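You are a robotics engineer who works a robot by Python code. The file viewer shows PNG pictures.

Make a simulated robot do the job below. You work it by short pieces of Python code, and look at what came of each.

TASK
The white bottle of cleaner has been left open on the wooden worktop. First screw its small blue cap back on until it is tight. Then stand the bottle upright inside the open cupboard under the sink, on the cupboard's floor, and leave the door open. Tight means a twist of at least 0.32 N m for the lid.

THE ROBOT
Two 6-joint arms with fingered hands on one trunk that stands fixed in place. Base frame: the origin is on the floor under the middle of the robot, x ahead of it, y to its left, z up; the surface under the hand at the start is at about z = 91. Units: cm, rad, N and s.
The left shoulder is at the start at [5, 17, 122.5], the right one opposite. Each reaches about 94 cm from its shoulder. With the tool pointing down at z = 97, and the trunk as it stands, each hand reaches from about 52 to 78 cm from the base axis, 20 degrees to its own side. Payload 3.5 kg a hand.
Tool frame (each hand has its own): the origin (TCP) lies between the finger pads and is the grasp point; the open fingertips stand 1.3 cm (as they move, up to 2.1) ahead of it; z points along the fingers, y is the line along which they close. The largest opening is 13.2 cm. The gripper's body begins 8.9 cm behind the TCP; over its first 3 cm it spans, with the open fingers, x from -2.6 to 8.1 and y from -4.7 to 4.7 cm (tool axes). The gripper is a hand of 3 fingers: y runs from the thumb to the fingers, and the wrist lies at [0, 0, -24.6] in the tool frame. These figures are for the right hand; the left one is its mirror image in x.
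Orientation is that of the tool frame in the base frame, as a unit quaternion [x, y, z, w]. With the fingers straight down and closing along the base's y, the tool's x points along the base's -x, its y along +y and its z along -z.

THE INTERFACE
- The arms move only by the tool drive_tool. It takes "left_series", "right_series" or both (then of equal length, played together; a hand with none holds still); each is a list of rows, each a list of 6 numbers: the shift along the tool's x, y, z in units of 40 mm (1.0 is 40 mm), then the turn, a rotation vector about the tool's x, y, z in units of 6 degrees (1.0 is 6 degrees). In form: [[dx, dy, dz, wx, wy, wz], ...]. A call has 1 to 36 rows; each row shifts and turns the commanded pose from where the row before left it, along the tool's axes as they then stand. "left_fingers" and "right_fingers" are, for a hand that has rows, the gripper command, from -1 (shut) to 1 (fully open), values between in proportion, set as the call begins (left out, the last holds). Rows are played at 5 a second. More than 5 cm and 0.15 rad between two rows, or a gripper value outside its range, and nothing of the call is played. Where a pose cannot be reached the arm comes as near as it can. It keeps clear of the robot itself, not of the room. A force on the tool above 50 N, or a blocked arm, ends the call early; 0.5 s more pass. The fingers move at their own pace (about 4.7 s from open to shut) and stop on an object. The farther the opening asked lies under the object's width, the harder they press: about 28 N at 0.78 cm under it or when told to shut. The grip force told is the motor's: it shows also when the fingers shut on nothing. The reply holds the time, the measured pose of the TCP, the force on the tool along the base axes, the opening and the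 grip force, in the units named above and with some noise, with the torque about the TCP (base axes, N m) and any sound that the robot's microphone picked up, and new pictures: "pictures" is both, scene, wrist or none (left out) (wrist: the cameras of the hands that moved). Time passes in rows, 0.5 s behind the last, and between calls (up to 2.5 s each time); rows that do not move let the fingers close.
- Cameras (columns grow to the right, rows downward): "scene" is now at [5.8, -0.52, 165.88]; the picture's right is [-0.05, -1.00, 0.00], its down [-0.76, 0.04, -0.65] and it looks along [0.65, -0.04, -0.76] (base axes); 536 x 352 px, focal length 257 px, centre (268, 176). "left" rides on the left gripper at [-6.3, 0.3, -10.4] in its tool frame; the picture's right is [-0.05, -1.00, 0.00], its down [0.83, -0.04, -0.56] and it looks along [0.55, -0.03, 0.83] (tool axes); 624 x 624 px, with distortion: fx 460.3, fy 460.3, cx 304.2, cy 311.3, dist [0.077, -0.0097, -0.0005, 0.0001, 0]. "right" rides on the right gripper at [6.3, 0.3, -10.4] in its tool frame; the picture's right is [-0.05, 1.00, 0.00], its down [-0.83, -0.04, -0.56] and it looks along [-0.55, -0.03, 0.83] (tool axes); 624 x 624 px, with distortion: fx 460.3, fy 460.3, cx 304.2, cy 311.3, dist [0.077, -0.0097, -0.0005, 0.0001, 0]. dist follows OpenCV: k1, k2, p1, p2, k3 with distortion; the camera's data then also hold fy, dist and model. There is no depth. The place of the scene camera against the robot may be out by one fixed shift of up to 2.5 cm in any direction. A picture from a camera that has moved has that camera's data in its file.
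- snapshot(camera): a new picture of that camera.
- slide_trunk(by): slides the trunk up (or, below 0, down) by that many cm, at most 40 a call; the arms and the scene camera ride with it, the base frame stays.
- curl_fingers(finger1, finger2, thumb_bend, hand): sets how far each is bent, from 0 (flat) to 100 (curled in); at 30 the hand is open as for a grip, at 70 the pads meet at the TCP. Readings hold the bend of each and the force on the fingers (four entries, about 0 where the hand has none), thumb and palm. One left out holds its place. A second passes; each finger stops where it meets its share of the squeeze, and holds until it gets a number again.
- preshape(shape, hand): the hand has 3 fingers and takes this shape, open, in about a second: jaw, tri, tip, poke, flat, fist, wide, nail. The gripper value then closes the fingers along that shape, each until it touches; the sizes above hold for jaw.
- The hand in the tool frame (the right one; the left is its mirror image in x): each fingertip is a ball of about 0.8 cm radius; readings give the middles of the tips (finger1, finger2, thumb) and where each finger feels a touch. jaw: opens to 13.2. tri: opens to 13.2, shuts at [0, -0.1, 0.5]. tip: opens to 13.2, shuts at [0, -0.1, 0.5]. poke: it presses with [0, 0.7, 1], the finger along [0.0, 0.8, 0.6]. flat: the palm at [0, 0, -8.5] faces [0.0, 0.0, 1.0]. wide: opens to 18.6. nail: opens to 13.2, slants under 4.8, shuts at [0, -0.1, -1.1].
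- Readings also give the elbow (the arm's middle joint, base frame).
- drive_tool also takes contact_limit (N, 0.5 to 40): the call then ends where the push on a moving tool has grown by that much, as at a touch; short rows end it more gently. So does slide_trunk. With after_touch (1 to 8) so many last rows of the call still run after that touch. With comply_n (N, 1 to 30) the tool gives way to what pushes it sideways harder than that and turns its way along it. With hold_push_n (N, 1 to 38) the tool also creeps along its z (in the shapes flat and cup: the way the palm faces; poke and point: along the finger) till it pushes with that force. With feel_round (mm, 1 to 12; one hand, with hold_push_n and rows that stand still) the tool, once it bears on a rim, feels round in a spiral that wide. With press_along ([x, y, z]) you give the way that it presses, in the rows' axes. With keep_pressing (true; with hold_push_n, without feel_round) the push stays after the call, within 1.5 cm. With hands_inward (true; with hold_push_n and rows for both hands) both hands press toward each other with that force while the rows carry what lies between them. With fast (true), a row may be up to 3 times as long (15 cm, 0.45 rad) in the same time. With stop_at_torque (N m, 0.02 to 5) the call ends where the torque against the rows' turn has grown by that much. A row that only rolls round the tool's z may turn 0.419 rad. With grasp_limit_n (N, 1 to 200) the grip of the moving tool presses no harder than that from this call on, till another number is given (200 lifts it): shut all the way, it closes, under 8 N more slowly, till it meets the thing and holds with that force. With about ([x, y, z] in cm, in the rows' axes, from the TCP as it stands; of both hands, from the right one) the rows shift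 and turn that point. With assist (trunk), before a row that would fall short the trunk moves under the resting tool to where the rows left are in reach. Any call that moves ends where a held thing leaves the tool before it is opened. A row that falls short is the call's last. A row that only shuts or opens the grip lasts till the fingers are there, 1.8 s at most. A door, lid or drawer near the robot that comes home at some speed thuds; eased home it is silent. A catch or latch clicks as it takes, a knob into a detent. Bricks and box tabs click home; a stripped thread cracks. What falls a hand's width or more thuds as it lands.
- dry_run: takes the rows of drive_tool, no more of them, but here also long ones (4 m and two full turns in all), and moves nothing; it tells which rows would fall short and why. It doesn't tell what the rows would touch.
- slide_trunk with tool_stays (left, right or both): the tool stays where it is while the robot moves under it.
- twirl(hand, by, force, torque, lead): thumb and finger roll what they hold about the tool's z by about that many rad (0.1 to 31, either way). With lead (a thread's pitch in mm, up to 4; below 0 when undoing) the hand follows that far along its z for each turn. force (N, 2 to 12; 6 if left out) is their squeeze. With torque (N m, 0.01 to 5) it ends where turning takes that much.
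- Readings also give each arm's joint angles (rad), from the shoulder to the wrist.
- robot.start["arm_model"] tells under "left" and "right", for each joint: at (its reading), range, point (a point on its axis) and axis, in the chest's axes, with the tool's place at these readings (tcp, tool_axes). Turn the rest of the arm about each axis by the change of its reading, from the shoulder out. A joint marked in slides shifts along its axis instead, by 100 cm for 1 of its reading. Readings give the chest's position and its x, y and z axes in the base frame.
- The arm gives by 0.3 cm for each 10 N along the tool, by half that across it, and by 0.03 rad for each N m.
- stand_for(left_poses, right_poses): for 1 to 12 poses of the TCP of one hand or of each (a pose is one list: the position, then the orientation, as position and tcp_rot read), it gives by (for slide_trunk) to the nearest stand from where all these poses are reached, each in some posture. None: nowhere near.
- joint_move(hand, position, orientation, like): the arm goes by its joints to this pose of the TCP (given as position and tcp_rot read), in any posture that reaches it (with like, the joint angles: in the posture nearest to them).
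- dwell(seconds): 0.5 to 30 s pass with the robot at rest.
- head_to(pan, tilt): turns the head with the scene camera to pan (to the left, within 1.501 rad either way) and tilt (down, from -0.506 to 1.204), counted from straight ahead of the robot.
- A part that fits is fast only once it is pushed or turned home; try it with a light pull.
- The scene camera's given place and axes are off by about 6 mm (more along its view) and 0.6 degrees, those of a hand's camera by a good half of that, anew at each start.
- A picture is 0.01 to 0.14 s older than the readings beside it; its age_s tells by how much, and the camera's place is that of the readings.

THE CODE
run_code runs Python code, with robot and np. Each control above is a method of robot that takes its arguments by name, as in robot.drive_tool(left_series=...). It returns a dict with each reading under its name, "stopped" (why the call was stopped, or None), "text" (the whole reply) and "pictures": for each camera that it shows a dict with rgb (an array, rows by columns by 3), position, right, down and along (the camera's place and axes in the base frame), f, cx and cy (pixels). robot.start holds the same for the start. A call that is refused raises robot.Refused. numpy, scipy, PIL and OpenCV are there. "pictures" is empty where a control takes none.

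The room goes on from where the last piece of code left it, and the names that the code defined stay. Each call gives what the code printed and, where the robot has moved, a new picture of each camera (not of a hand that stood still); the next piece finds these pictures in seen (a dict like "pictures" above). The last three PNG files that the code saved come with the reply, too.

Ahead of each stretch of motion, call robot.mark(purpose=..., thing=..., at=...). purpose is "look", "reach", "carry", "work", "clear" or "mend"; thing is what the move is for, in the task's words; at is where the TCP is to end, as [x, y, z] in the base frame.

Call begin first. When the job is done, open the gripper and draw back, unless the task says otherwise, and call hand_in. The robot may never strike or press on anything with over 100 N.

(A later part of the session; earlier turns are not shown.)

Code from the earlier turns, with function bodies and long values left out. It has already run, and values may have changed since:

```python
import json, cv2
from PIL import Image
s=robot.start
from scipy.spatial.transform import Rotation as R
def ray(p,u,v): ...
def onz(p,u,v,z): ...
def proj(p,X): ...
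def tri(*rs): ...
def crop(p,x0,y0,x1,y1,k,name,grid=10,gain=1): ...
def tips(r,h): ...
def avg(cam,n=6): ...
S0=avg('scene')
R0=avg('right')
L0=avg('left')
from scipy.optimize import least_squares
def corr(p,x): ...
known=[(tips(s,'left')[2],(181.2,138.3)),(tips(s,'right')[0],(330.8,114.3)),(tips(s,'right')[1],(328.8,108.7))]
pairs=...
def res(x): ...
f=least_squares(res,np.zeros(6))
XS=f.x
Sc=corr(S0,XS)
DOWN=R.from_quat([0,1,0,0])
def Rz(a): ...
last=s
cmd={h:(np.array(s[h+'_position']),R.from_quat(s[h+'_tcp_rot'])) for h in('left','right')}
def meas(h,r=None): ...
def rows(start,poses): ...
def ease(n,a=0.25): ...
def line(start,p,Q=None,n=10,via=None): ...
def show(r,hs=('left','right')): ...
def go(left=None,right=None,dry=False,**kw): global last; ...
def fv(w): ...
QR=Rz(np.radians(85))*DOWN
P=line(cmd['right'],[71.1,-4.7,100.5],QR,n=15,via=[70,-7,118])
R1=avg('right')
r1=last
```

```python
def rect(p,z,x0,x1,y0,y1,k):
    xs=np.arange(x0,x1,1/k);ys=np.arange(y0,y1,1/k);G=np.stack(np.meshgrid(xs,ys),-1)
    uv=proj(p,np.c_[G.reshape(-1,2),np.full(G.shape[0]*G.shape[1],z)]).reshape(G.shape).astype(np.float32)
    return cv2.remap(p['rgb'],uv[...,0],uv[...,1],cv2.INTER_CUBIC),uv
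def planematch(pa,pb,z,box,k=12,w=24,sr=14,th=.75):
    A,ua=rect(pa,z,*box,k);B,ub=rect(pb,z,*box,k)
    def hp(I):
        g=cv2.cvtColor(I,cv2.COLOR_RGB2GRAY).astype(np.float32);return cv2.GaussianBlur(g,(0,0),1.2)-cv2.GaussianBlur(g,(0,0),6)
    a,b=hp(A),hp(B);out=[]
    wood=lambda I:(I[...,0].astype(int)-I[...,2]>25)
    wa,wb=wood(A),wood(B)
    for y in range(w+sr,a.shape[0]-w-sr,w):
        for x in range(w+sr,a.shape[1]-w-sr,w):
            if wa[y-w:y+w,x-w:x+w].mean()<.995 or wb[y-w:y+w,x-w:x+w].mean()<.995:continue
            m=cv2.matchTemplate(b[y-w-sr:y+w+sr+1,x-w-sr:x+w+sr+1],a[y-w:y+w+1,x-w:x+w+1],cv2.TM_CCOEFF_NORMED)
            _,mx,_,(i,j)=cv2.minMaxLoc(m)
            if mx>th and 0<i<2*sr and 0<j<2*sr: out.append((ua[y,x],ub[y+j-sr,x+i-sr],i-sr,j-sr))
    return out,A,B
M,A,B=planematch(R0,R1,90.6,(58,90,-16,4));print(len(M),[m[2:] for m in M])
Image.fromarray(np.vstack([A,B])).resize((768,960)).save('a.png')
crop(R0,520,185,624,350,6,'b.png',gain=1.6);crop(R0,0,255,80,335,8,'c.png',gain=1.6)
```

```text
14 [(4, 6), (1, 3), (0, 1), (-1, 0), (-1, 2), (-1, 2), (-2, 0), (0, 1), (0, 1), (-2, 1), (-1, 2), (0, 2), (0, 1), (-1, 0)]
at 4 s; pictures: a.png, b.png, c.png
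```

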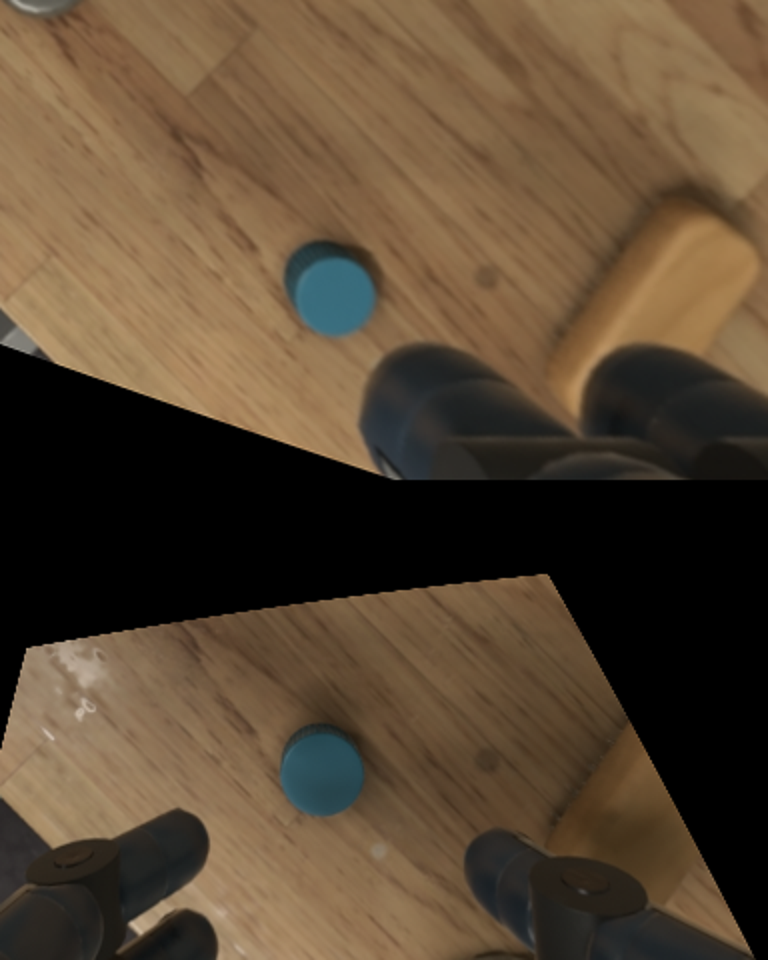

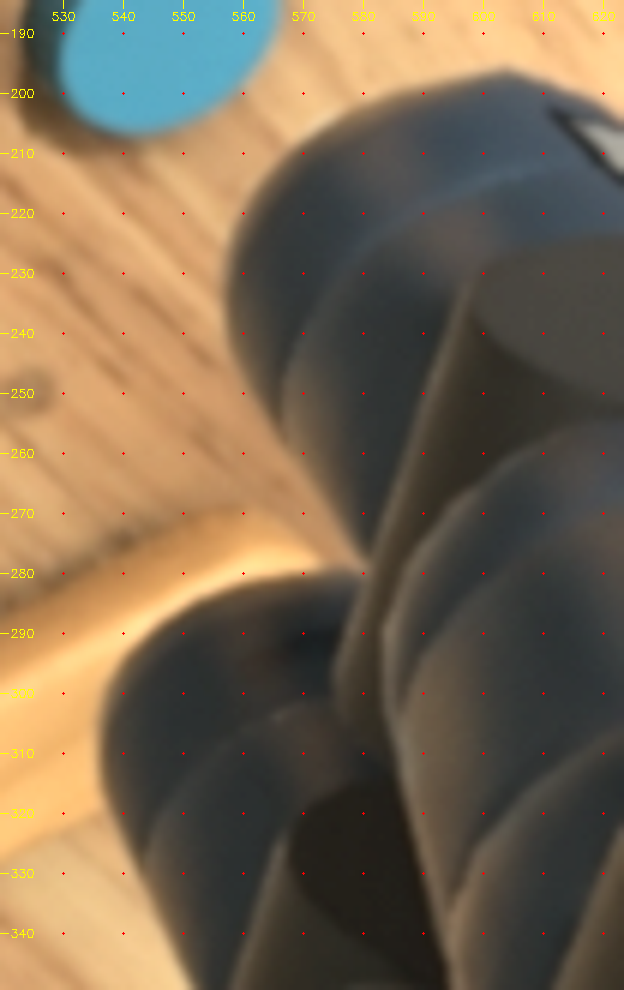

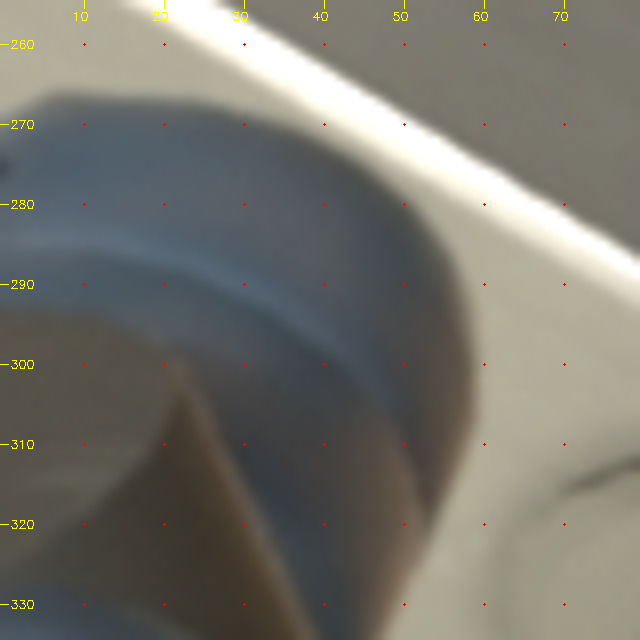

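```python
def corrh(p,x):
    q=dict(p);M0=np.stack([p['right'],p['down'],p['along']],1);M=M0@R.from_rotvec(x[3:6]).as_matrix()
    q['position']=np.array(p['position'])+M0@x[:3];q['right'],q['down'],q['along']=M.T
    return q
def intool(p,pose):
    q=dict(p);P,Q=pose
    q['position']=Q.inv().apply(p['position']-P)
    for k in('right','down','along'):q[k]=Q.inv().apply(p[k])
    return q
def avgpose(h,n=8):
    rs=[robot.snapshot(camera=h) for i in range(n)]
    return rs
rs=avgpose('right');print([ (r.get('right_position'),r['pictures']['right']['position']) for r in rs][:4], rs[0].keys())
T0=intool(R0,meas('right',s));T1=intool(R1,meas('right',r1))
print([T0[k] for k in('position','right','down','along')],[T1[k] for k in('position','right','down','along')])
TR=dict(T0);TR['position']=np.array([6.3,0.3,-10.4])
sil=[((1.2,7.4,.5),[(557.2,233),(560,220),(570,207.5),(580,201.5),(560,246)]),((-1.2,7.4,.5),[(536,310),(540,295),(550,286),(560,281.5),(539,324)]),((0,-7.5,.4),[(59,302),(57,290),(50,278.5),(40,271),(30,268)]),
((1.2,3.59,.5),[(405,240),(410,224),(420,215),(412,259)]),((-1.2,3.59,.5),[(399.5,315),(405,300),(420,289.5),(405,333)]),((0,-3.69,.4),[(196.5,293),(193,279),(180,265.5),(162,261)])]
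def dist(o,d,X):return np.linalg.norm(np.cross(np.array(X)-o,d))
def res(x):
    r=list(x[:3]/0.2)+list(x[3:6]/0.004)
    q=corrh(TR,x)
    for c,pts in sil:
        for uv in pts:r.append((dist(*ray(q,*uv),c)-x[7])/0.05)
    a=corrh(R0,x);b=corrh(R1,x);a['position']=a['position']+x[8:11];r+=list(x[8:11]/0.08)
    for m in M[1:]+[((524,251),(147,204.5))]:r+=list((onz(a,*m[0],x[6])-onz(b,*m[1],x[6]))[:2]/0.1)
    return r
f=least_squares(res,np.r_[np.zeros(6),90.6,.8,0,0,0]);XR=f.x[:6];print(f.x,np.degrees(XR[3:]),np.std(f.fun))
a=corrh(R0,XR);b=corrh(R1,XR)
top1=[(260.5,196),(338,195),(298,233.7),(298,158),(270,221.5),(280,229),(320,226.5),(330,217),(270,170.5),(280,162.5),(320,165),(330,174.5)]
top0=[(529,195),(566.7,184),(542,207.2),(552,172.5),(560,199),(540,176.5),(562,175.5),(532,203.5)]
def res2(x):return [np.linalg.norm(onz(c,*uv,x[2])[:2]-x[:2])-x[3] for c,P in((a,top0),(b,top1)) for uv in P]
g=least_squares(res2,[71,-4.5,92.3,1.6]);print('cap top',g.x,np.std(g.fun));CAP=g.x
g2=least_squares(lambda z:[np.linalg.norm(onz(c,*uv,z[0])[:2]-CAP[:2])-CAP[3] for c,P in((a,[(523,190),(546,167.7),(530,174.5)]),(b,[(298,148),(280,152.5),(320,155)])) for uv in P],[90.6]);print('cap bottom',g2.x,g2.fun)
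def sd(o,d,c):
    n=np.array([-d[1],d[0]]);n/=np.linalg.norm(n);return abs((c-o[:2])@n)
bs=[(259,395),(255,440),(249,495),(244,540),(238,585),(139,391),(121,433),(103,474),(72,539)]
bb=[(165,351),(180,345.5),(195,344),(220,348.5),(240,358),(252,370)]
g3=least_squares(lambda x:[sd(*ray(b,*uv),x[:2])-x[2] for uv in bs]+[np.linalg.norm(onz(b,*uv,f.x[6]+.3)[:2]-x[:2])-x[2]+.05 for uv in bb],[78.7,6.2,3.3]);print('bottle',g3.x,g3.fun)
def oncyl(o,d,c,r):
    A=d[:2]@d[:2];B=2*(o[:2]-c)@d[:2];C=(o[:2]-c)@(o[:2]-c)-r*r;return o+d*(-B-np.sqrt(B*B-4*A*C))/2/A
for uv in[(180,385),(160,481),(150,518),(145,560)]:print(oncyl(*ray(b,*uv),g3.x[:2],g3.x[2]))
```

```text
[(None, array([ 70.19, -10.96, 110.91])), (None, array([ 70.19, -10.96, 110.91])), (None, array([ 70.19, -10.96, 110.91])), (None, array([ 70.19, -10.96, 110.91]))] dict_keys(['stopped', 'text', 'taken', 'pictures'])
[array([  6.34,   0.41, -10.41]), array([-0.05,  1.  ,  0.  ]), array([-0.83, -0.04, -0.56]), array([-0.55, -0.03,  0.83])] [array([  6.2 ,   0.23, -10.31]), array([-0.05,  1.  , -0.  ]), array([-0.83, -0.04, -0.56]), array([-0.56, -0.03,  0.83])]
[ 0.13 -0.08 -0.05  0.   -0.   -0.   90.81  0.82  0.02 -0.01  0.  ] [ 0.01 -0.02 -0.11] 0.49608152204718936
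cap top [71.2  -4.4  92.14  1.61] 0.020919569705946675
cap bottom [90.66] [-0.03 -0.    0.01 -0.    0.02 -0.  ]
bottle [78.32  6.43  3.25] [-0.05  0.02  0.03  0.04  0.01 -0.02 -0.04 -0.04  0.03  0.06  0.05  0.02 -0.05 -0.03 -0.03]
[78.03  3.2  94.35]
[77.58  3.28 99.63]
[ 77.53   3.29 101.12]
[ 77.29   3.36 102.54]
at 4 s; pictures: none, as the robot has not moved
```

```python
ZT=90.7;BOT=g3.x.copy()
robot.mark(purpose='reach',thing='small blue cap',at=[71.35,-4.38,92.15])
r=go(right=line(cmd['right'],[71.35,-4.38,92.15],n=7),right_fingers=fv(4.4))
if abs(r['right_force'][2])<4 and not r['stopped']:
    r=go(right=[cmd['right']],right_fingers=-1,grasp_limit_n=16)
print(r['text'])
```

```text
t 6.0 stopped None {"right joints allow a turn about the tool's z of": [5.76, 0.0], 'trunk travel left (down, up)': [-71.0, 0.0], 'chest position': [0.0, 0.1, 122.43]}
right {'position': [71.23, -4.29, 92.44], 'tcp_rot': [-0.675, 0.738, -0.001, -0.002], 'force': [-0.4, -1.2, 3.4], 'torque': [0.0, 0.06, 0.03], 'grip_width': 4.42, 'grip_force': 0.1, 'shape': 'jaw', 'bend': [57.0, 57.0, 57.0], 'finger forces': [1.4, 2.0, 0.0, 0.0, 1.1, 0.0], 'fingertips': [[1.18, 3.03, 0.55], [-1.21, 2.99, 0.42], [-0.04, -3.16, 0.44]], 'touch': [[0.99, 2.84, 1.41], [-1.31, 2.98, 1.41], [-0.14, -3.42, 1.38]], 'joint angles': [-0.19, 1.491, 0.0, 0.258, -0.003, -1.494, -2.862], 'elbow': [61.36, -6.35, 117.91]}
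t 8.1 stopped None {"right joints allow a turn about the tool's z of": [5.76, 0.0], 'trunk travel left (down, up)': [-71.0, 0.0], 'chest position': [0.0, 0.11, 122.42]}
right {'position': [71.18, -4.26, 92.4], 'tcp_rot': [-0.675, 0.738, 0.0, -0.003], 'force': [-1.7, 0.4, 4.3], 'mean force': [0.48, 0.09, 5.51], 'torque': [0.01, 0.03, -0.04], 'grip_width': 2.48, 'grip_force': 15.9, 'shape': 'jaw', 'bend': [63.0, 67.0, 62.0], 'finger forces': [10.1, 6.8, 0.0, 0.0, 14.1, 0.1], 'fingertips': [[1.18, 2.01, 0.48], [-1.24, 1.44, 0.49], [0.02, -2.06, 0.28]], 'touch': [[0.99, 1.57, 0.69], [-0.94, 1.02, 0.51], [0.14, -1.57, 0.41]], 'joint angles': [-0.192, 1.491, 0.0, 0.258, -0.002, -1.496, -2.862], 'elbow': [61.43, -6.17, 118.02]}
t: 8.1
left_position: [60.48, 28.77, 117.41]
left_tcp_rot: [0.0, 1.0, 0.0, 0.0]
left_force: [-0.7, 0.0, -0.3]
left_mean force: [0.08, 0.13, 0.0]
left_torque: [-0.01, 0.03, 0.02]
left_grip_width: 13.21
left_grip_force: 0.1
left_shape: jaw
left_bend: [30.0, 30.0, 30.0]
left_finger forces: [0.0, 0.1, 0.1, 0.1, 0.0, 0.1]
left_fingertips: [[-1.14, 7.45, 0.48], [1.18, 7.36, 0.53], [0.02, -7.48, 0.46]]
left_joint angles: [0.208, 1.906, 0.0, 0.182, 0.0, -1.906, 1.363]
left_elbow: [51.56, 26.99, 138.86]
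right_position: [71.18, -4.26, 92.4]
right_tcp_rot: [-0.675, 0.738, 0.0, -0.003]
right_force: [-1.7, 0.4, 4.3]
right_mean force: [0.48, 0.09, 5.51]
right_torque: [0.01, 0.03, -0.04]
right_grip_width: 2.48
right_grip_force: 15.9
right_shape: jaw
right_bend: [63.0, 67.0, 62.0]
right_finger forces: [10.1, 6.8, 0.0, 0.0, 14.1, 0.1]
right_fingertips: [[1.18, 2.01, 0.48], [-1.24, 1.44, 0.49], [0.02, -2.06, 0.28]]
right_touch: [[0.99, 1.57, 0.69], [-0.94, 1.02, 0.51], [0.14, -1.57, 0.41]]
right_joint angles: [-0.192, 1.491, 0.0, 0.258, -0.002, -1.496, -2.862]
right_elbow: [61.43, -6.17, 118.02]
right joints allow a turn about the tool's z of: [5.76, 0.0]
trunk travel left (down, up): [-71.0, 0.0]
chest position: [0.0, 0.11, 122.42]
chest axes: [[1.0, 0.0, 0.0], [0.0, 1.0, -0.0003], [0.0, 0.0003, 1.0]]
head pan, tilt: [-0.054, 0.862]
at 8 s; pictures: scene, right
```

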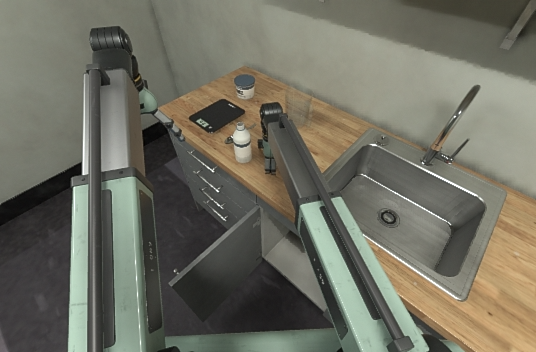

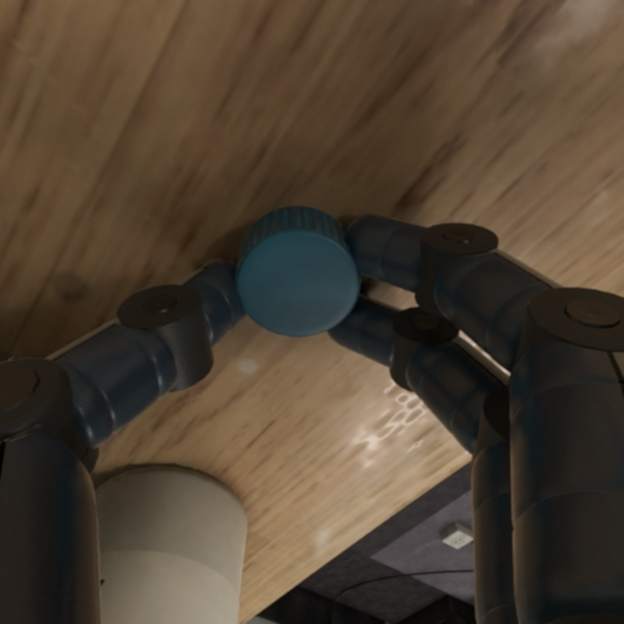

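```python
R2=avg('right');r2=last;cmdR2=cmd['right'];ZT=91.0
print('edge',[onz(corrh(R2,XR),*uv,91) for uv in[(470,458),(243,620)]],[onz(corrh(R1,XR),*uv,91) for uv in[(620,168),(252,493)]])
SL=np.array([5,17.07,122.45]);HL=24.7
def fkL(yaw,q2,L,phi,roll=0,zs=122.45):
    W=np.array([5,17.07,zs])+L*np.array([np.sin(q2)*np.cos(yaw),np.sin(q2)*np.sin(yaw),-np.cos(q2)])
    Q=Rz(yaw)*R.from_rotvec([0,-phi,0])*Rz(roll)*DOWN
    return W+Q.apply([0,0,HL]),Q
def poseL(yaw,rad,z):
    return np.array([5+rad*np.cos(yaw),17.07+rad*np.sin(yaw),z]),Rz(yaw)*R.from_rotvec([0,-np.pi/2,0])*DOWN
def jL(pose,zs=122.45):
    W=pose[0]-pose[1].apply([0,0,HL])-np.array([5,17.07,zs]);L=np.linalg.norm(W)
    return np.arctan2(W[1],W[0]),np.arccos(-W[2]/L),L
yb=np.arctan2(BOT[1]-17.07,BOT[0]-5);rb=np.hypot(BOT[1]-17.07,BOT[0]-5);print(yb,rb)
pre=poseL(yb,66.5,102.5)
qa=np.r_[jL(cmd['left']),0,-jL(cmd['left'])[0]];qb=np.r_[jL(pre),np.pi/2,0];print(qa,qb)
PL=[fkL(*(qa+(qb-qa)*u)) for u in ease(18)]
print(np.array([p for p,_ in PL]))
PR=line(cmd['right'],[69,-3.7,116.5],n=12,via=[71.3,-4.3,104]);PR+= [PR[-1]]*6
go(left=PL,right=PR,dry=True)
```

```text
edge [array([66.09,  4.86, 91.  ]), array([77.28, 16.08, 91.  ])] [array([57.82, -3.23, 91.  ]), array([77.52, 16.47, 91.  ])]
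-0.1440450143389882 74.08775300866917
[ 0.21  1.9  60.    0.   -0.21] [-0.14  1.13 46.32  1.57  0.  ]
[[ 60.84  28.65 116.99]
 [ 61.91  28.36 115.83]
 [ 63.63  27.82 113.99]
 [ 65.91  26.98 111.62]
 [ 68.56  25.72 108.91]
 [ 70.88  24.31 106.61]
 [ 72.83  22.75 104.69]
 [ 74.38  21.07 103.17]
 [ 75.51  19.3  102.01]
 [ 76.18  17.48 101.22]
 [ 76.39  15.63 100.77]
 [ 76.12  13.79 100.64]
 [ 75.38  11.99 100.79]
 [ 74.15  10.27 101.21]
 [ 72.87   9.02 101.7 ]
 [ 71.78   8.17 102.12]
 [ 71.06   7.68 102.4 ]
 [ 70.81   7.52 102.5 ]]
every row is in reach
left fingertips at the last pose, as now bent (base frame): [[72.4, 14.8, 103.9], [72.4, 14.8, 101.5], [70.1, 0.0, 102.7]]
right fingertips at the last pose, as now bent (base frame): [[66.8, -4.7, 116.1], [67.6, -2.3, 116.1], [71.0, -3.8, 116.3]]
at 8 s; pictures: scene
```

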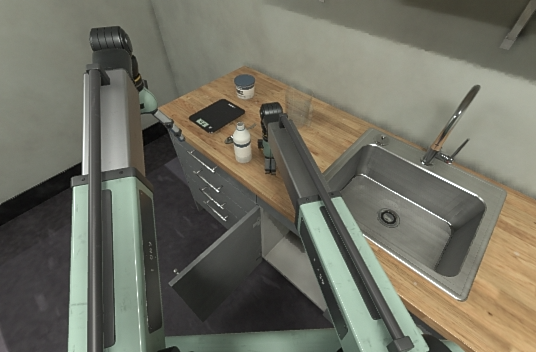

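```python
def cylL(yaw,rad,z,phi=np.pi/2,roll=0):
    return np.array([5+rad*np.cos(yaw),17.07+rad*np.sin(yaw),z]),Rz(yaw)*R.from_rotvec([0,-phi,0])*Rz(roll)*DOWN
p0=cmd['left'][0];y0=qa[0];rad0=np.hypot(p0[0]-5,p0[1]-17.07)
PL=[cylL(y0+(yb-y0)*u,rad0+(66.5-rad0)*(1-(1-u)**2),p0[2]+(102.5-p0[2])*u,np.pi/2*u,-y0*(1-u)) for u in ease(17)]
print([round(jL(p)[2],1) for p in PL])
PR=line(cmd['right'],[68.7,-3.6,116.5],n=11,via=[71.3,-4.3,104]);PR+= [PR[-1]]*6
go(left=PL,right=PR,dry=True)
robot.mark(purpose='reach',thing='white bottle of cleaner',at=[float(v) for v in cylL(yb,76,99.5)[0]])
r=go(left=PL,right=PR,left_fingers=fv(10.5))
```

```text
[np.float64(59.8), np.float64(59.1), np.float64(58.0), np.float64(56.3), np.float64(54.1), np.float64(51.9), np.float64(49.7), np.float64(47.7), np.float64(46.0), np.float64(44.7), np.float64(43.8), np.float64(43.6), np.float64(43.9), np.float64(44.7), np.float64(45.5), np.float64(46.1), np.float64(46.3)]
every row is in reach
left fingertips at the last pose, as now bent (base frame): [[72.4, 14.7, 103.9], [72.4, 14.7, 101.5], [70.1, 0.0, 102.7]]
right fingertips at the last pose, as now bent (base frame): [[66.5, -4.6, 116.1], [67.3, -2.2, 116.1], [70.7, -3.7, 116.3]]
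t 10.4 stopped stopped in row 9 (right hand): the held thing left the tool; the commanded pose is now the measured one {"left joints allow a turn about the tool's z of": [4.363, -1.396], "right joints allow a turn about the tool's z of": [5.76, -0.175], 'trunk travel left (down, up)': [-71.0, 0.0], 'chest position': [0.03, 0.09, 122.42], 'heard': 'thud', 'stopped in row 9 (right hand)': 'the held thing left the tool; the commanded pose is now the measured one'}
left {'position': [69.23, 18.39, 109.83], 'tcp_rot': [0.033, 0.917, 0.024, 0.397], 'force': [0.4, 0.2, 1.1], 'torque': [-0.02, -0.03, -0.02], 'grip_width': 10.33, 'grip_force': 0.1, 'shape': 'jaw', 'bend': [38.0, 38.0, 39.0], 'finger forces': [0.1, 0.0, 0.0, 0.0, 0.0, 0.0], 'fingertips': [[-1.17, 5.96, 0.52], [1.21, 5.97, 0.47], [0.06, -6.08, 0.44]], 'joint angles': [0.021, 1.663, 0.0, 0.044, -0.003, -0.845, 1.48], 'elbow': [41.3, 17.71, 125.65]}
right {'position': [68.81, -3.69, 113.8], 'tcp_rot': [-0.675, 0.738, -0.001, -0.002], 'force': [0.4, -1.0, -0.8], 'torque': [-0.01, 0.01, 0.01], 'grip_width': 0.0, 'grip_force': 0.0, 'shape': 'jaw', 'bend': [69.0, 71.0, 69.0], 'finger forces': [0.0, 0.0, 0.0, 0.1, 0.0, 0.0], 'fingertips': [[1.21, 0.87, 0.58], [-1.23, 0.61, 0.64], [0.07, -1.1, 0.42]], 'joint angles': [-0.208, 1.812, 0.0, 0.253, -0.003, -1.813, -2.847], 'elbow': [59.53, -5.56, 136.1]}
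at 10 s; pictures: scene, right, left
```

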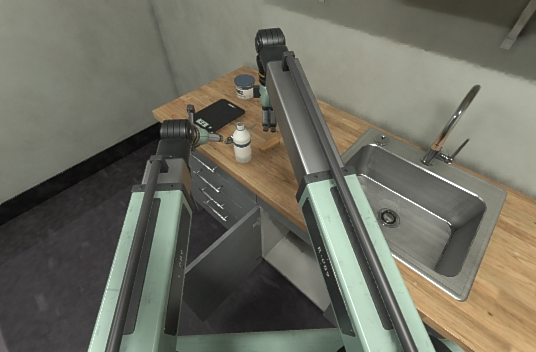

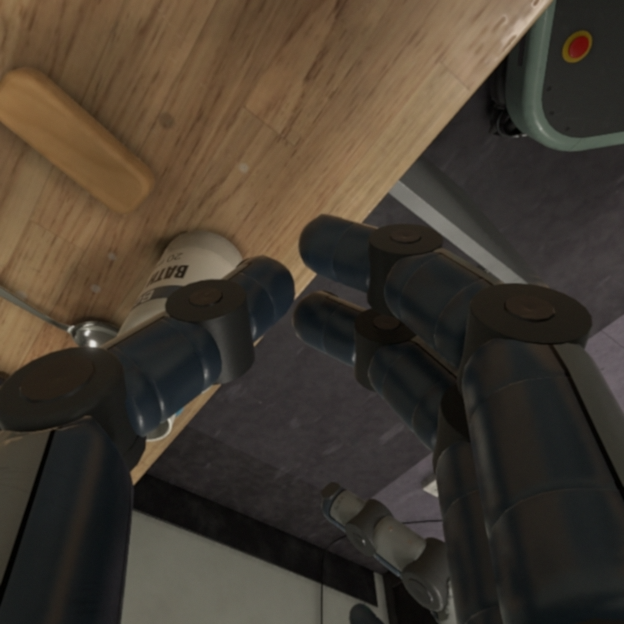

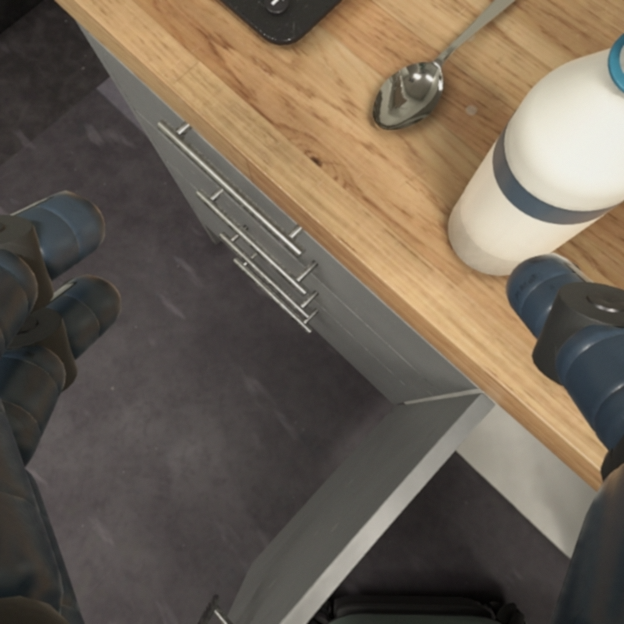

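```python
S3=avg('scene');R3=avg('right');L3=avg('left');r3=last
crop(S3,140,40,536,352,4,'a.png',grid=0,gain=1.2)
for n,p in(('S',S3),('R',R3),('L',L3),('S0',S0)):
    h=cv2.cvtColor(p['rgb'],cv2.COLOR_RGB2HSV);m=((h[...,0]>90)&(h[...,0]<104)&(h[...,1]>90)&(h[...,2]>50)).astype(np.uint8)
    k,l,st,c=cv2.connectedComponentsWithStats(m);print(n,[(c[i].round(),st[i,4]) for i in range(1,k) if st[i,4]>=2][:20])
print(last['text'])
```

```text
S []
R []
L [(array([617.,  63.]), np.int32(466))]
S0 [(array([272., 168.]), np.int32(32))]
t: 10.4
left_position: [69.23, 18.39, 109.83]
left_tcp_rot: [0.033, 0.917, 0.024, 0.397]
left_force: [0.4, 0.2, 1.1]
left_torque: [-0.02, -0.03, -0.02]
left_grip_width: 10.33
left_grip_force: 0.1
left_shape: jaw
left_bend: [38.0, 38.0, 39.0]
left_finger forces: [0.1, 0.0, 0.0, 0.0, 0.0, 0.0]
left_fingertips: [[-1.17, 5.96, 0.52], [1.21, 5.97, 0.47], [0.06, -6.08, 0.44]]
left_joint angles: [0.021, 1.663, 0.0, 0.044, -0.003, -0.845, 1.48]
left_elbow: [41.3, 17.71, 125.65]
right_position: [68.81, -3.69, 113.8]
right_tcp_rot: [-0.675, 0.738, -0.001, -0.002]
right_force: [0.4, -1.0, -0.8]
right_torque: [-0.01, 0.01, 0.01]
right_grip_width: 0.0
right_grip_force: 0.0
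right_shape: jaw
right_bend: [69.0, 71.0, 69.0]
right_finger forces: [0.0, 0.0, 0.0, 0.1, 0.0, 0.0]
right_fingertips: [[1.21, 0.87, 0.58], [-1.23, 0.61, 0.64], [0.07, -1.1, 0.42]]
right_joint angles: [-0.208, 1.812, 0.0, 0.253, -0.003, -1.813, -2.847]
right_elbow: [59.53, -5.56, 136.1]
left joints allow a turn about the tool's z of: [4.363, -1.396]
right joints allow a turn about the tool's z of: [5.76, -0.175]
trunk travel left (down, up): [-71.0, 0.0]
chest position: [0.03, 0.09, 122.42]
chest axes: [[1.0, 0.0, -0.0003], [0.0, 1.0, -0.0002], [0.0003, 0.0002, 1.0]]
head pan, tilt: [-0.054, 0.862]
heard: thud
stopped in row 9 (right hand): the held thing left the tool; the commanded pose is now the measured one
at 11 s; pictures: a.png
```

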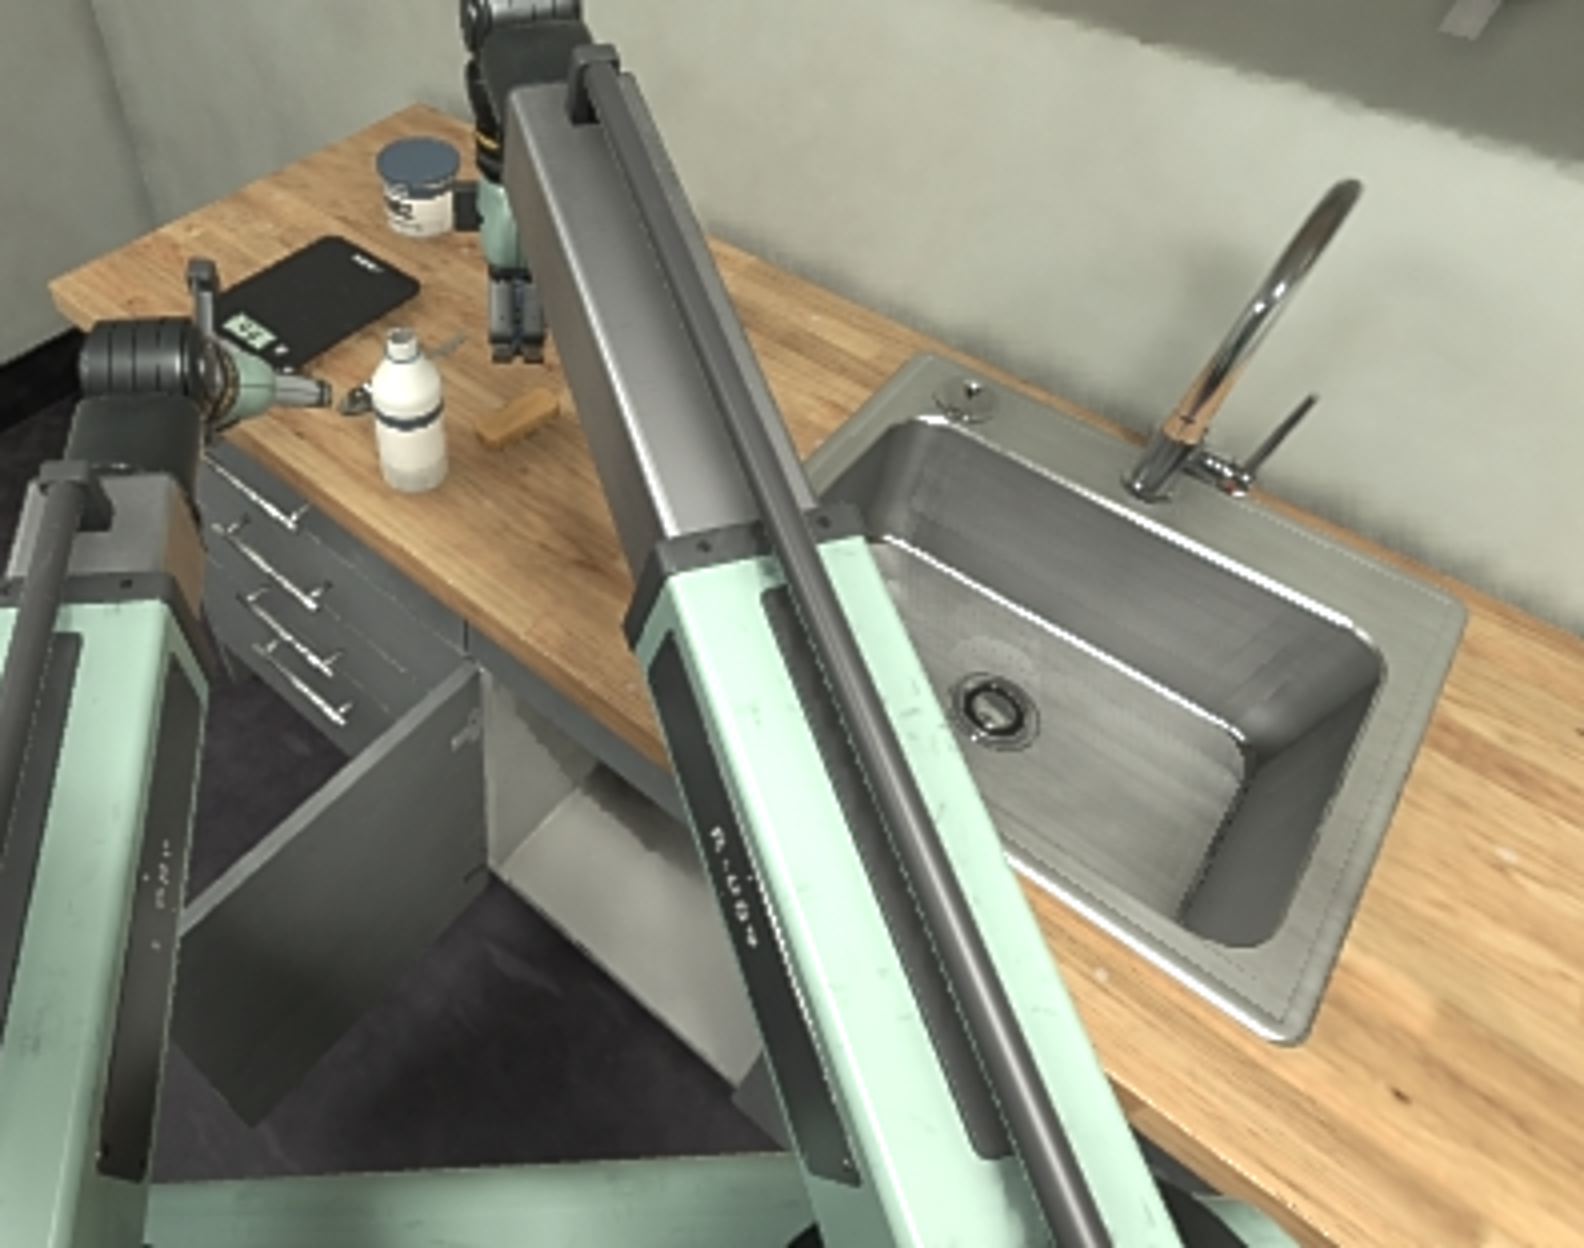

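```python
robot.mark(purpose='mend',thing='small blue cap',at=[67,-24,116])
r=go(right=line(cmd['right'],[67,-24,116],QR,n=9),right_fingers=fv(6))
```

```text
t 12.6 stopped None {'right hand out of reach, approached as far as the arm can': 'row 6 (row 6: joint 6 at its end (1 is at the shoulder); short by 3.2 cm and 0.017 rad)', "right joints allow a turn about the tool's z of": [5.934, 0.0], 'trunk travel left (down, up)': [-71.0, 0.0], 'chest position': [0.03, 0.08, 122.42]}
right {'position': [68.13, -14.9, 115.07], 'tcp_rot': [-0.672, 0.74, 0.0, -0.001], 'force': [0.2, 0.3, -0.2], 'torque': [-0.02, -0.01, -0.01], 'grip_width': 5.97, 'grip_force': 0.1, 'shape': 'jaw', 'bend': [52.0, 52.0, 52.0], 'finger forces': [0.0, 0.0, 0.0, 0.1, 0.0, 0.1], 'fingertips': [[1.23, 3.77, 0.46], [-1.21, 3.81, 0.55], [-0.16, -3.91, 0.39]], 'joint angles': [-0.033, 1.838, 0.0, 0.234, 0.0, -1.84, -3.012], 'elbow': [58.64, -15.35, 136.98]}
at 13 s; pictures: scene, right
```

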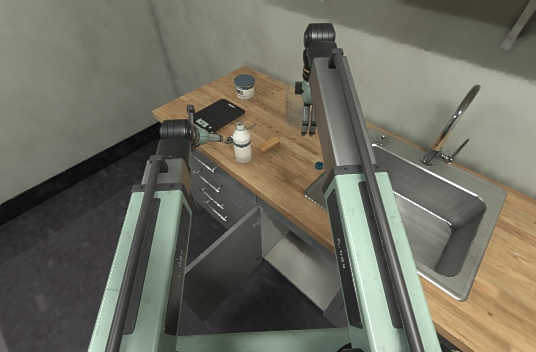

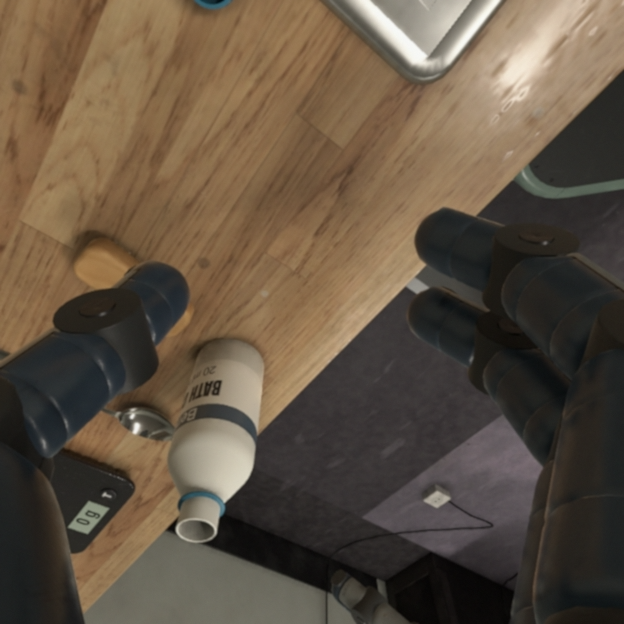

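```python
cmd['right']=meas('right')
S4=avg('scene');R4=avg('right');r4=last
crop(S4,300,148,340,185,20,'a.png',grid=5,gain=1.3)
crop(R4,170,0,260,40,10,'b.png',gain=1.5)
crop(R4,160,440,270,555,8,'c.png',gain=1.2)
print(onz(corr(S4,XS),318.7,165,92.5),onz(corrh(R4,XR),211,10,92.5))
print(last['text'])
```

```text
[ 71.39 -23.    92.5 ] [ 72.56 -21.13  92.5 ]
t: 12.6
left_position: [69.23, 18.4, 109.82]
left_tcp_rot: [0.033, 0.917, 0.024, 0.397]
left_force: [-0.2, -0.6, -0.7]
left_torque: [-0.03, -0.02, -0.03]
left_grip_width: 10.33
left_grip_force: 0.1
left_shape: jaw
left_bend: [38.0, 38.0, 39.0]
left_finger forces: [0.0, 0.0, 0.0, 0.0, 0.0, 0.1]
left_fingertips: [[-1.17, 5.96, 0.52], [1.21, 5.97, 0.47], [0.06, -6.08, 0.44]]
left_joint angles: [0.021, 1.662, 0.0, 0.044, -0.002, -0.845, 1.478]
left_elbow: [41.3, 17.71, 125.65]
right_position: [68.13, -14.9, 115.07]
right_tcp_rot: [-0.672, 0.74, 0.0, -0.001]
right_force: [0.2, 0.3, -0.2]
right_torque: [-0.02, -0.01, -0.01]
right_grip_width: 5.97
right_grip_force: 0.1
right_shape: jaw
right_bend: [52.0, 52.0, 52.0]
right_finger forces: [0.0, 0.0, 0.0, 0.1, 0.0, 0.1]
right_fingertips: [[1.23, 3.77, 0.46], [-1.21, 3.81, 0.55], [-0.16, -3.91, 0.39]]
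right_joint angles: [-0.033, 1.838, 0.0, 0.234, 0.0, -1.84, -3.012]
right_elbow: [58.64, -15.35, 136.98]
right hand out of reach, approached as far as the arm can: row 6 (row 6: joint 6 at its end (1 is at the shoulder); short by 3.2 cm and 0.017 rad)
right joints allow a turn about the tool's z of: [5.934, 0.0]
trunk travel left (down, up): [-71.0, 0.0]
chest position: [0.03, 0.08, 122.42]
chest axes: [[1.0, 0.0001, -0.0003], [-0.0001, 1.0, -0.0001], [0.0003, 0.0001, 1.0]]
head pan, tilt: [-0.054, 0.862]
at 13 s; pictures: a.png, b.png, c.png
```

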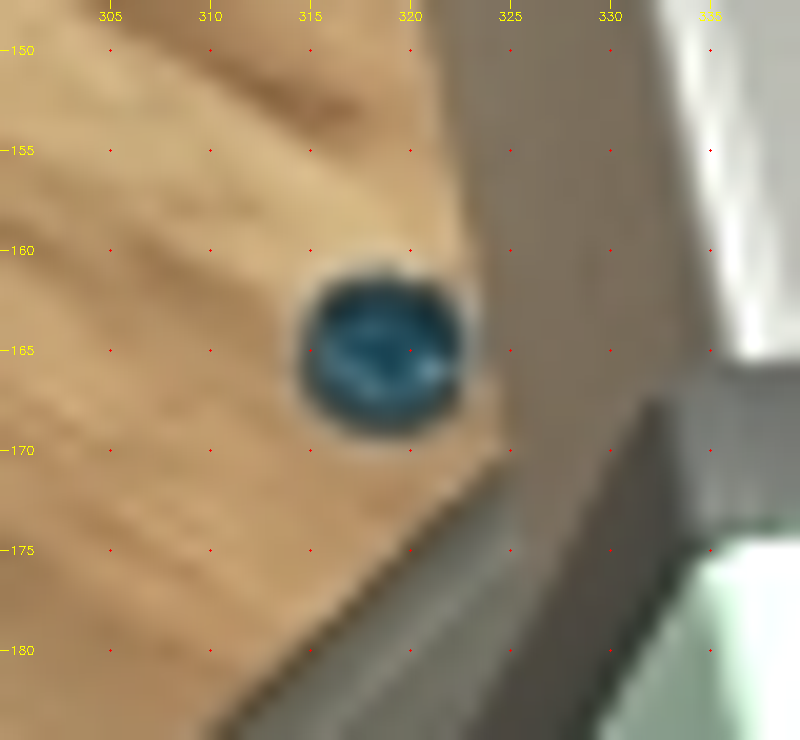

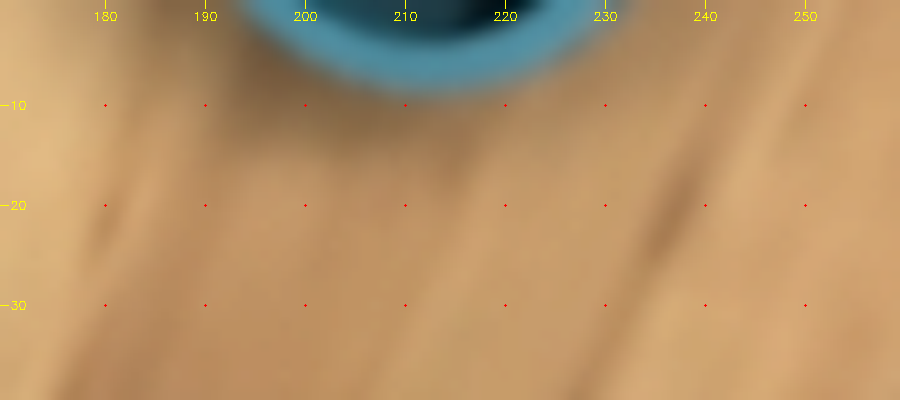

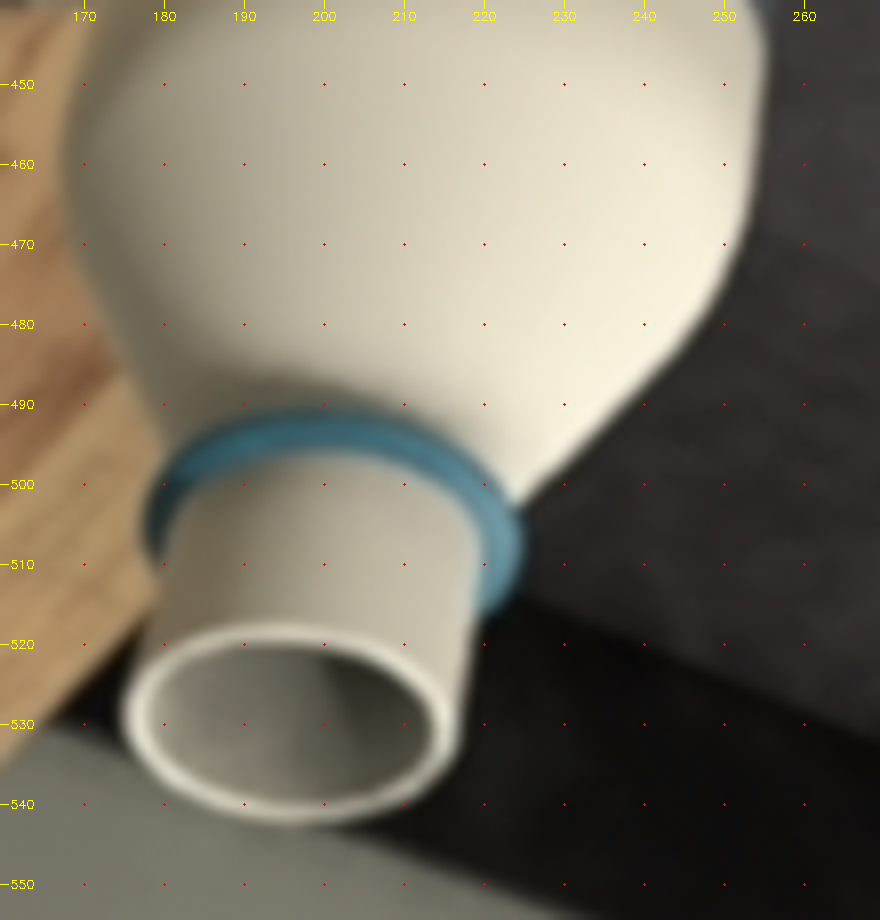

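```python
views=[R0,R1,R2,R3,R4];MM=[]
for i in range(5):
    for j in range(i+1,5):
        M,_,_=planematch(corrh(views[i],XR),corrh(views[j],XR),91.0,(52,92,-24,12),k=12,w=20,sr=12,th=.72)
        print(i,j,len(M),np.median([m[2:] for m in M],0) if M else '')
        if M:
            med=np.median([m[2:] for m in M],0);M=[m for m in M if np.abs(np.array(m[2:])-med).max()<=3]
            M=[M[k] for k in np.linspace(0,len(M)-1,min(len(M),25)).astype(int)]
            MM+=[(i,j,m[0],m[1]) for m in M]
def res(x):
    r=list(x[:3]/0.25)+list(x[3:6]/0.005)
    q=corrh(TR,x)
    for c,pts in sil:
        for uv in pts:r.append((dist(*ray(q,*uv),c)-x[7])/0.06)
    V=[corrh(corrh(v,x[8+6*i:14+6*i]),x) for i,v in enumerate(views)]
    for i in range(5):r+=list(x[8+6*i:11+6*i]/0.06)+list(x[11+6*i:14+6*i]/0.002)
    r.append((x[6]-91)/0.08)
    for i,j,a,b in MM:r+=list((onz(V[i],*a,x[6])-onz(V[j],*b,x[6]))[:2]/0.1)
    return r
f=least_squares(res,np.r_[np.zeros(6),91,.8,np.zeros(30)],loss='soft_l1');print(f.x[:8],np.degrees(f.x[3:6]),np.std(f.fun));print(f.x[8:].reshape(5,6)*[1,1,1,57,57,57])
XR2=f.x[:6]
def circ(p,pts,z,r=None):
    P=np.array([onz(p,*uv,z)[:2] for uv in pts])
    g=least_squares(lambda x:np.linalg.norm(P-x[:2],axis=1)-(r or x[2]),np.r_[P.mean(0),1.5]);return g.x,np.std(g.fun)
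print('cap was',circ(corrh(R1,XR2),top1,92.45))
crop(R2,225,195,375,345,6,'a.png',gain=1.6)
print('now',onz(corrh(R4,XR2),213,8.7,92.45))
```

```text
0 1 27 [1. 1.]
0 2 5 [3. 2.]
0 3 33 [1. 0.]
0 4 136 [2. 2.]
1 2 16 [1. 2.]
1 3 28 [ 0. -1.]
1 4 46 [0. 1.]
2 3 8 [-0.5 -0.5]
2 4 14 [0. 0.]
3 4 67 [1. 3.]
[ 0.14 -0.06 -0.04  0.   -0.   -0.   91.    0.82] [ 0.12 -0.06 -0.07] 0.6484596089882283
[[ 0.05  0.04  0.04 -0.07  0.01  0.04]
 [-0.01  0.01  0.01  0.04  0.01 -0.02]
 [ 0.04 -0.07  0.    0.13  0.03  0.02]
 [ 0.    0.06 -0.03 -0.11  0.01 -0.06]
 [ 0.03 -0.05 -0.01  0.03 -0.    0.06]]
cap was (array([71.17, -4.51,  1.58]), np.float64(0.017969859889179367))
now [ 72.42 -21.22  92.45]
at 13 s; pictures: a.png
```

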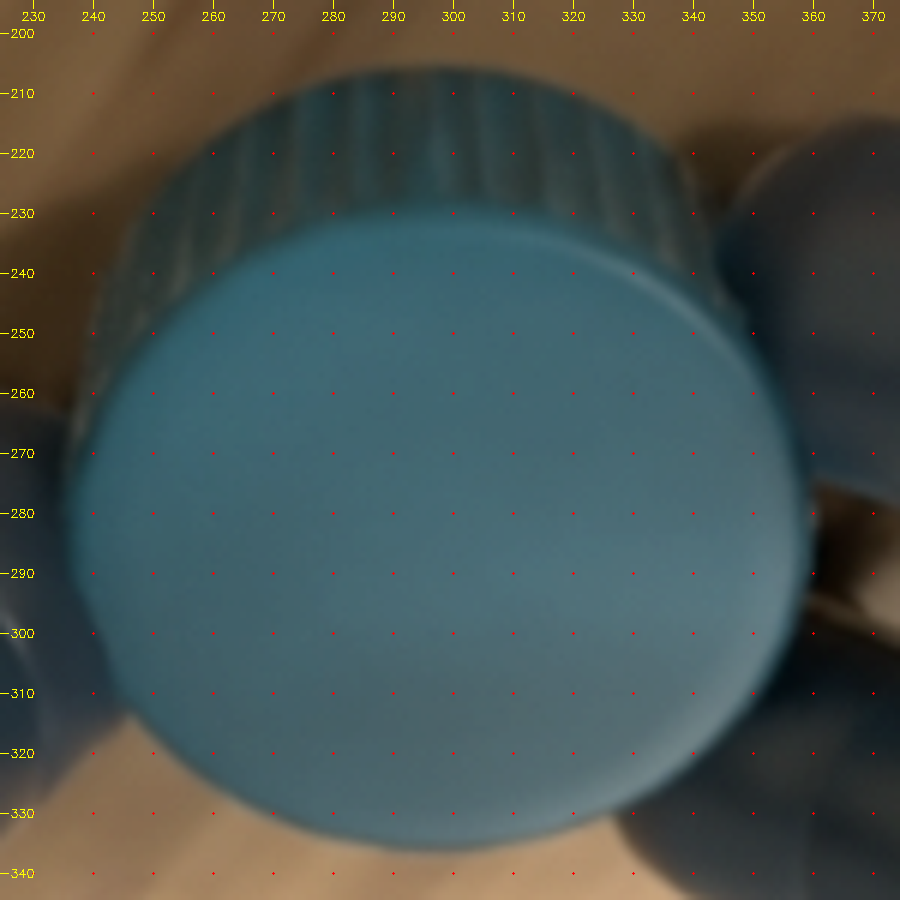

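```python
TRc=corrh(TR,XR2)
top2=[(236,282),(359.5,285),(297,336.5),(298,228.5),(250,316.5),(270,330.5),(330,328.5),(350,310),(250,249),(270,234),(330,237),(350,255)]
for z in(-.3,-.15,0,.15):print(z,circ(TRc,top2,z))
for z in(1.2,1.4):print(z,circ(TRc,[(296,205.5),(270,211),(255,221),(320,209.5),(335,219)],z))
Q45=Rz(np.radians(45))*DOWN
robot.mark(purpose='mend',thing='small blue cap',at=[72.35,-22.8,92.45])
r=go(right=line(cmd['right'],[72.35,-22.8,95.3],Q45,n=12,via=[72,-22.5,106]),right_fingers=fv(4.2))
```

```text
-0.3 (array([ 0.42, -0.05,  1.57]), np.float64(0.011158517467397539))
-0.15 (array([ 0.34, -0.05,  1.59]), np.float64(0.01132420710919964))
0 (array([ 0.25, -0.06,  1.61]), np.float64(0.011489896751001979))
0.15 (array([ 0.16, -0.07,  1.64]), np.float64(0.011655586392804273))
1.2 (array([ 0.4 , -0.09,  1.61]), np.float64(0.00588004770605686))
1.4 (array([ 0.29, -0.1 ,  1.64]), np.float64(0.005981411371915867))
t 15.3 stopped None {"right joints allow a turn about the tool's z of": [5.411, -0.524], 'trunk travel left (down, up)': [-71.0, 0.0], 'chest position': [0.04, 0.06, 122.42]}
right {'position': [72.3, -22.87, 95.27], 'tcp_rot': [-0.383, 0.924, 0.001, -0.001], 'force': [0.5, 0.3, 1.0], 'torque': [-0.01, -0.02, 0.01], 'grip_width': 4.31, 'grip_force': 0.1, 'shape': 'jaw', 'bend': [57.0, 57.0, 57.0], 'finger forces': [0.1, 0.0, 0.0, 0.0, 0.1, 0.0], 'fingertips': [[1.17, 2.93, 0.55], [-1.18, 2.9, 0.49], [0.03, -2.99, 0.36]], 'joint angles': [0.089, 1.534, 0.0, 0.255, 0.0, -1.536, -2.447], 'elbow': [62.19, -21.94, 120.22]}
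at 15 s; pictures: scene, right
```

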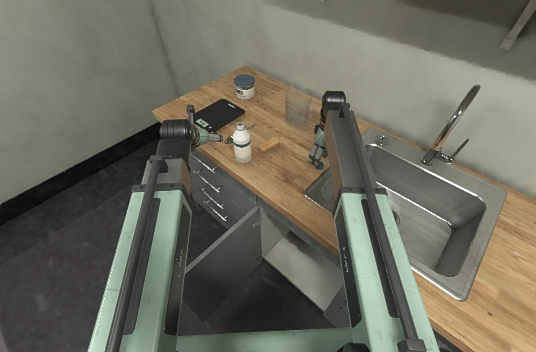

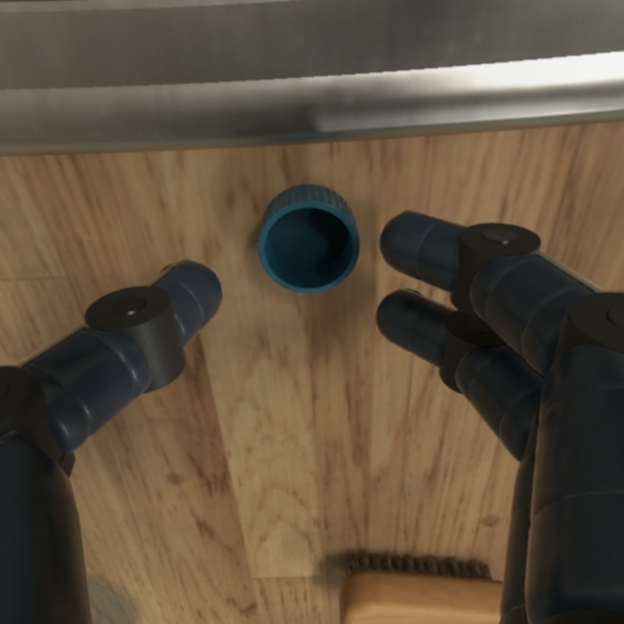

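```python
R5=avg('right');r5=last
from scipy.ndimage import map_coordinates
def blueedge(p,c,r0,r1,angs):
    im=p['rgb'].astype(float);g=cv2.GaussianBlur(im[...,2]-im[...,0],(0,0),.8);out=[]
    for a in np.radians(angs):
        t=np.arange(r0,r1,.25);v=map_coordinates(g,[c[1]+t*np.sin(a),c[0]+t*np.cos(a)],order=1)
        k=np.argmin(np.gradient(v));out.append((c[0]+t[k]*np.cos(a),c[1]+t[k]*np.sin(a)))
    return out
rim=blueedge(R5,(309,247),40,58,np.arange(0,181,10))+[(309,201)]
for z in(2.6,2.8,3.0):print(z,circ(TRc,rim,z))
print(circ(corrh(R5,XR2),rim,92.5),R5['position']-cmd['right'][1].apply([6.3,.3,-10.4]))
bot=blueedge(R5,(308,227),36,50,np.arange(215,326,10))
for z in(4.1,4.3,4.5):print(z,circ(TRc,bot,z))
crop(R5,250,175,370,300,7,'a.png',gain=1.6)
```

```text
2.6 (array([0.03, 0.23, 1.57]), np.float64(0.007099681751015672))
2.8 (array([-0.07,  0.22,  1.59]), np.float64(0.007208891793066579))
3.0 (array([-0.16,  0.22,  1.62]), np.float64(0.007318101835117624))
(array([ 72.02, -22.95,   1.57]), np.float64(0.007408812757814351)) [ 72.24 -23.12  95.16]
4.1 (array([0.04, 0.22, 1.56]), np.float64(0.006567097580398171))
4.3 (array([-0.04,  0.22,  1.58]), np.float64(0.006657666466006555))
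4.5 (array([-0.13,  0.22,  1.6 ]), np.float64(0.006748235351614978))
at 15 s; pictures: a.png
```

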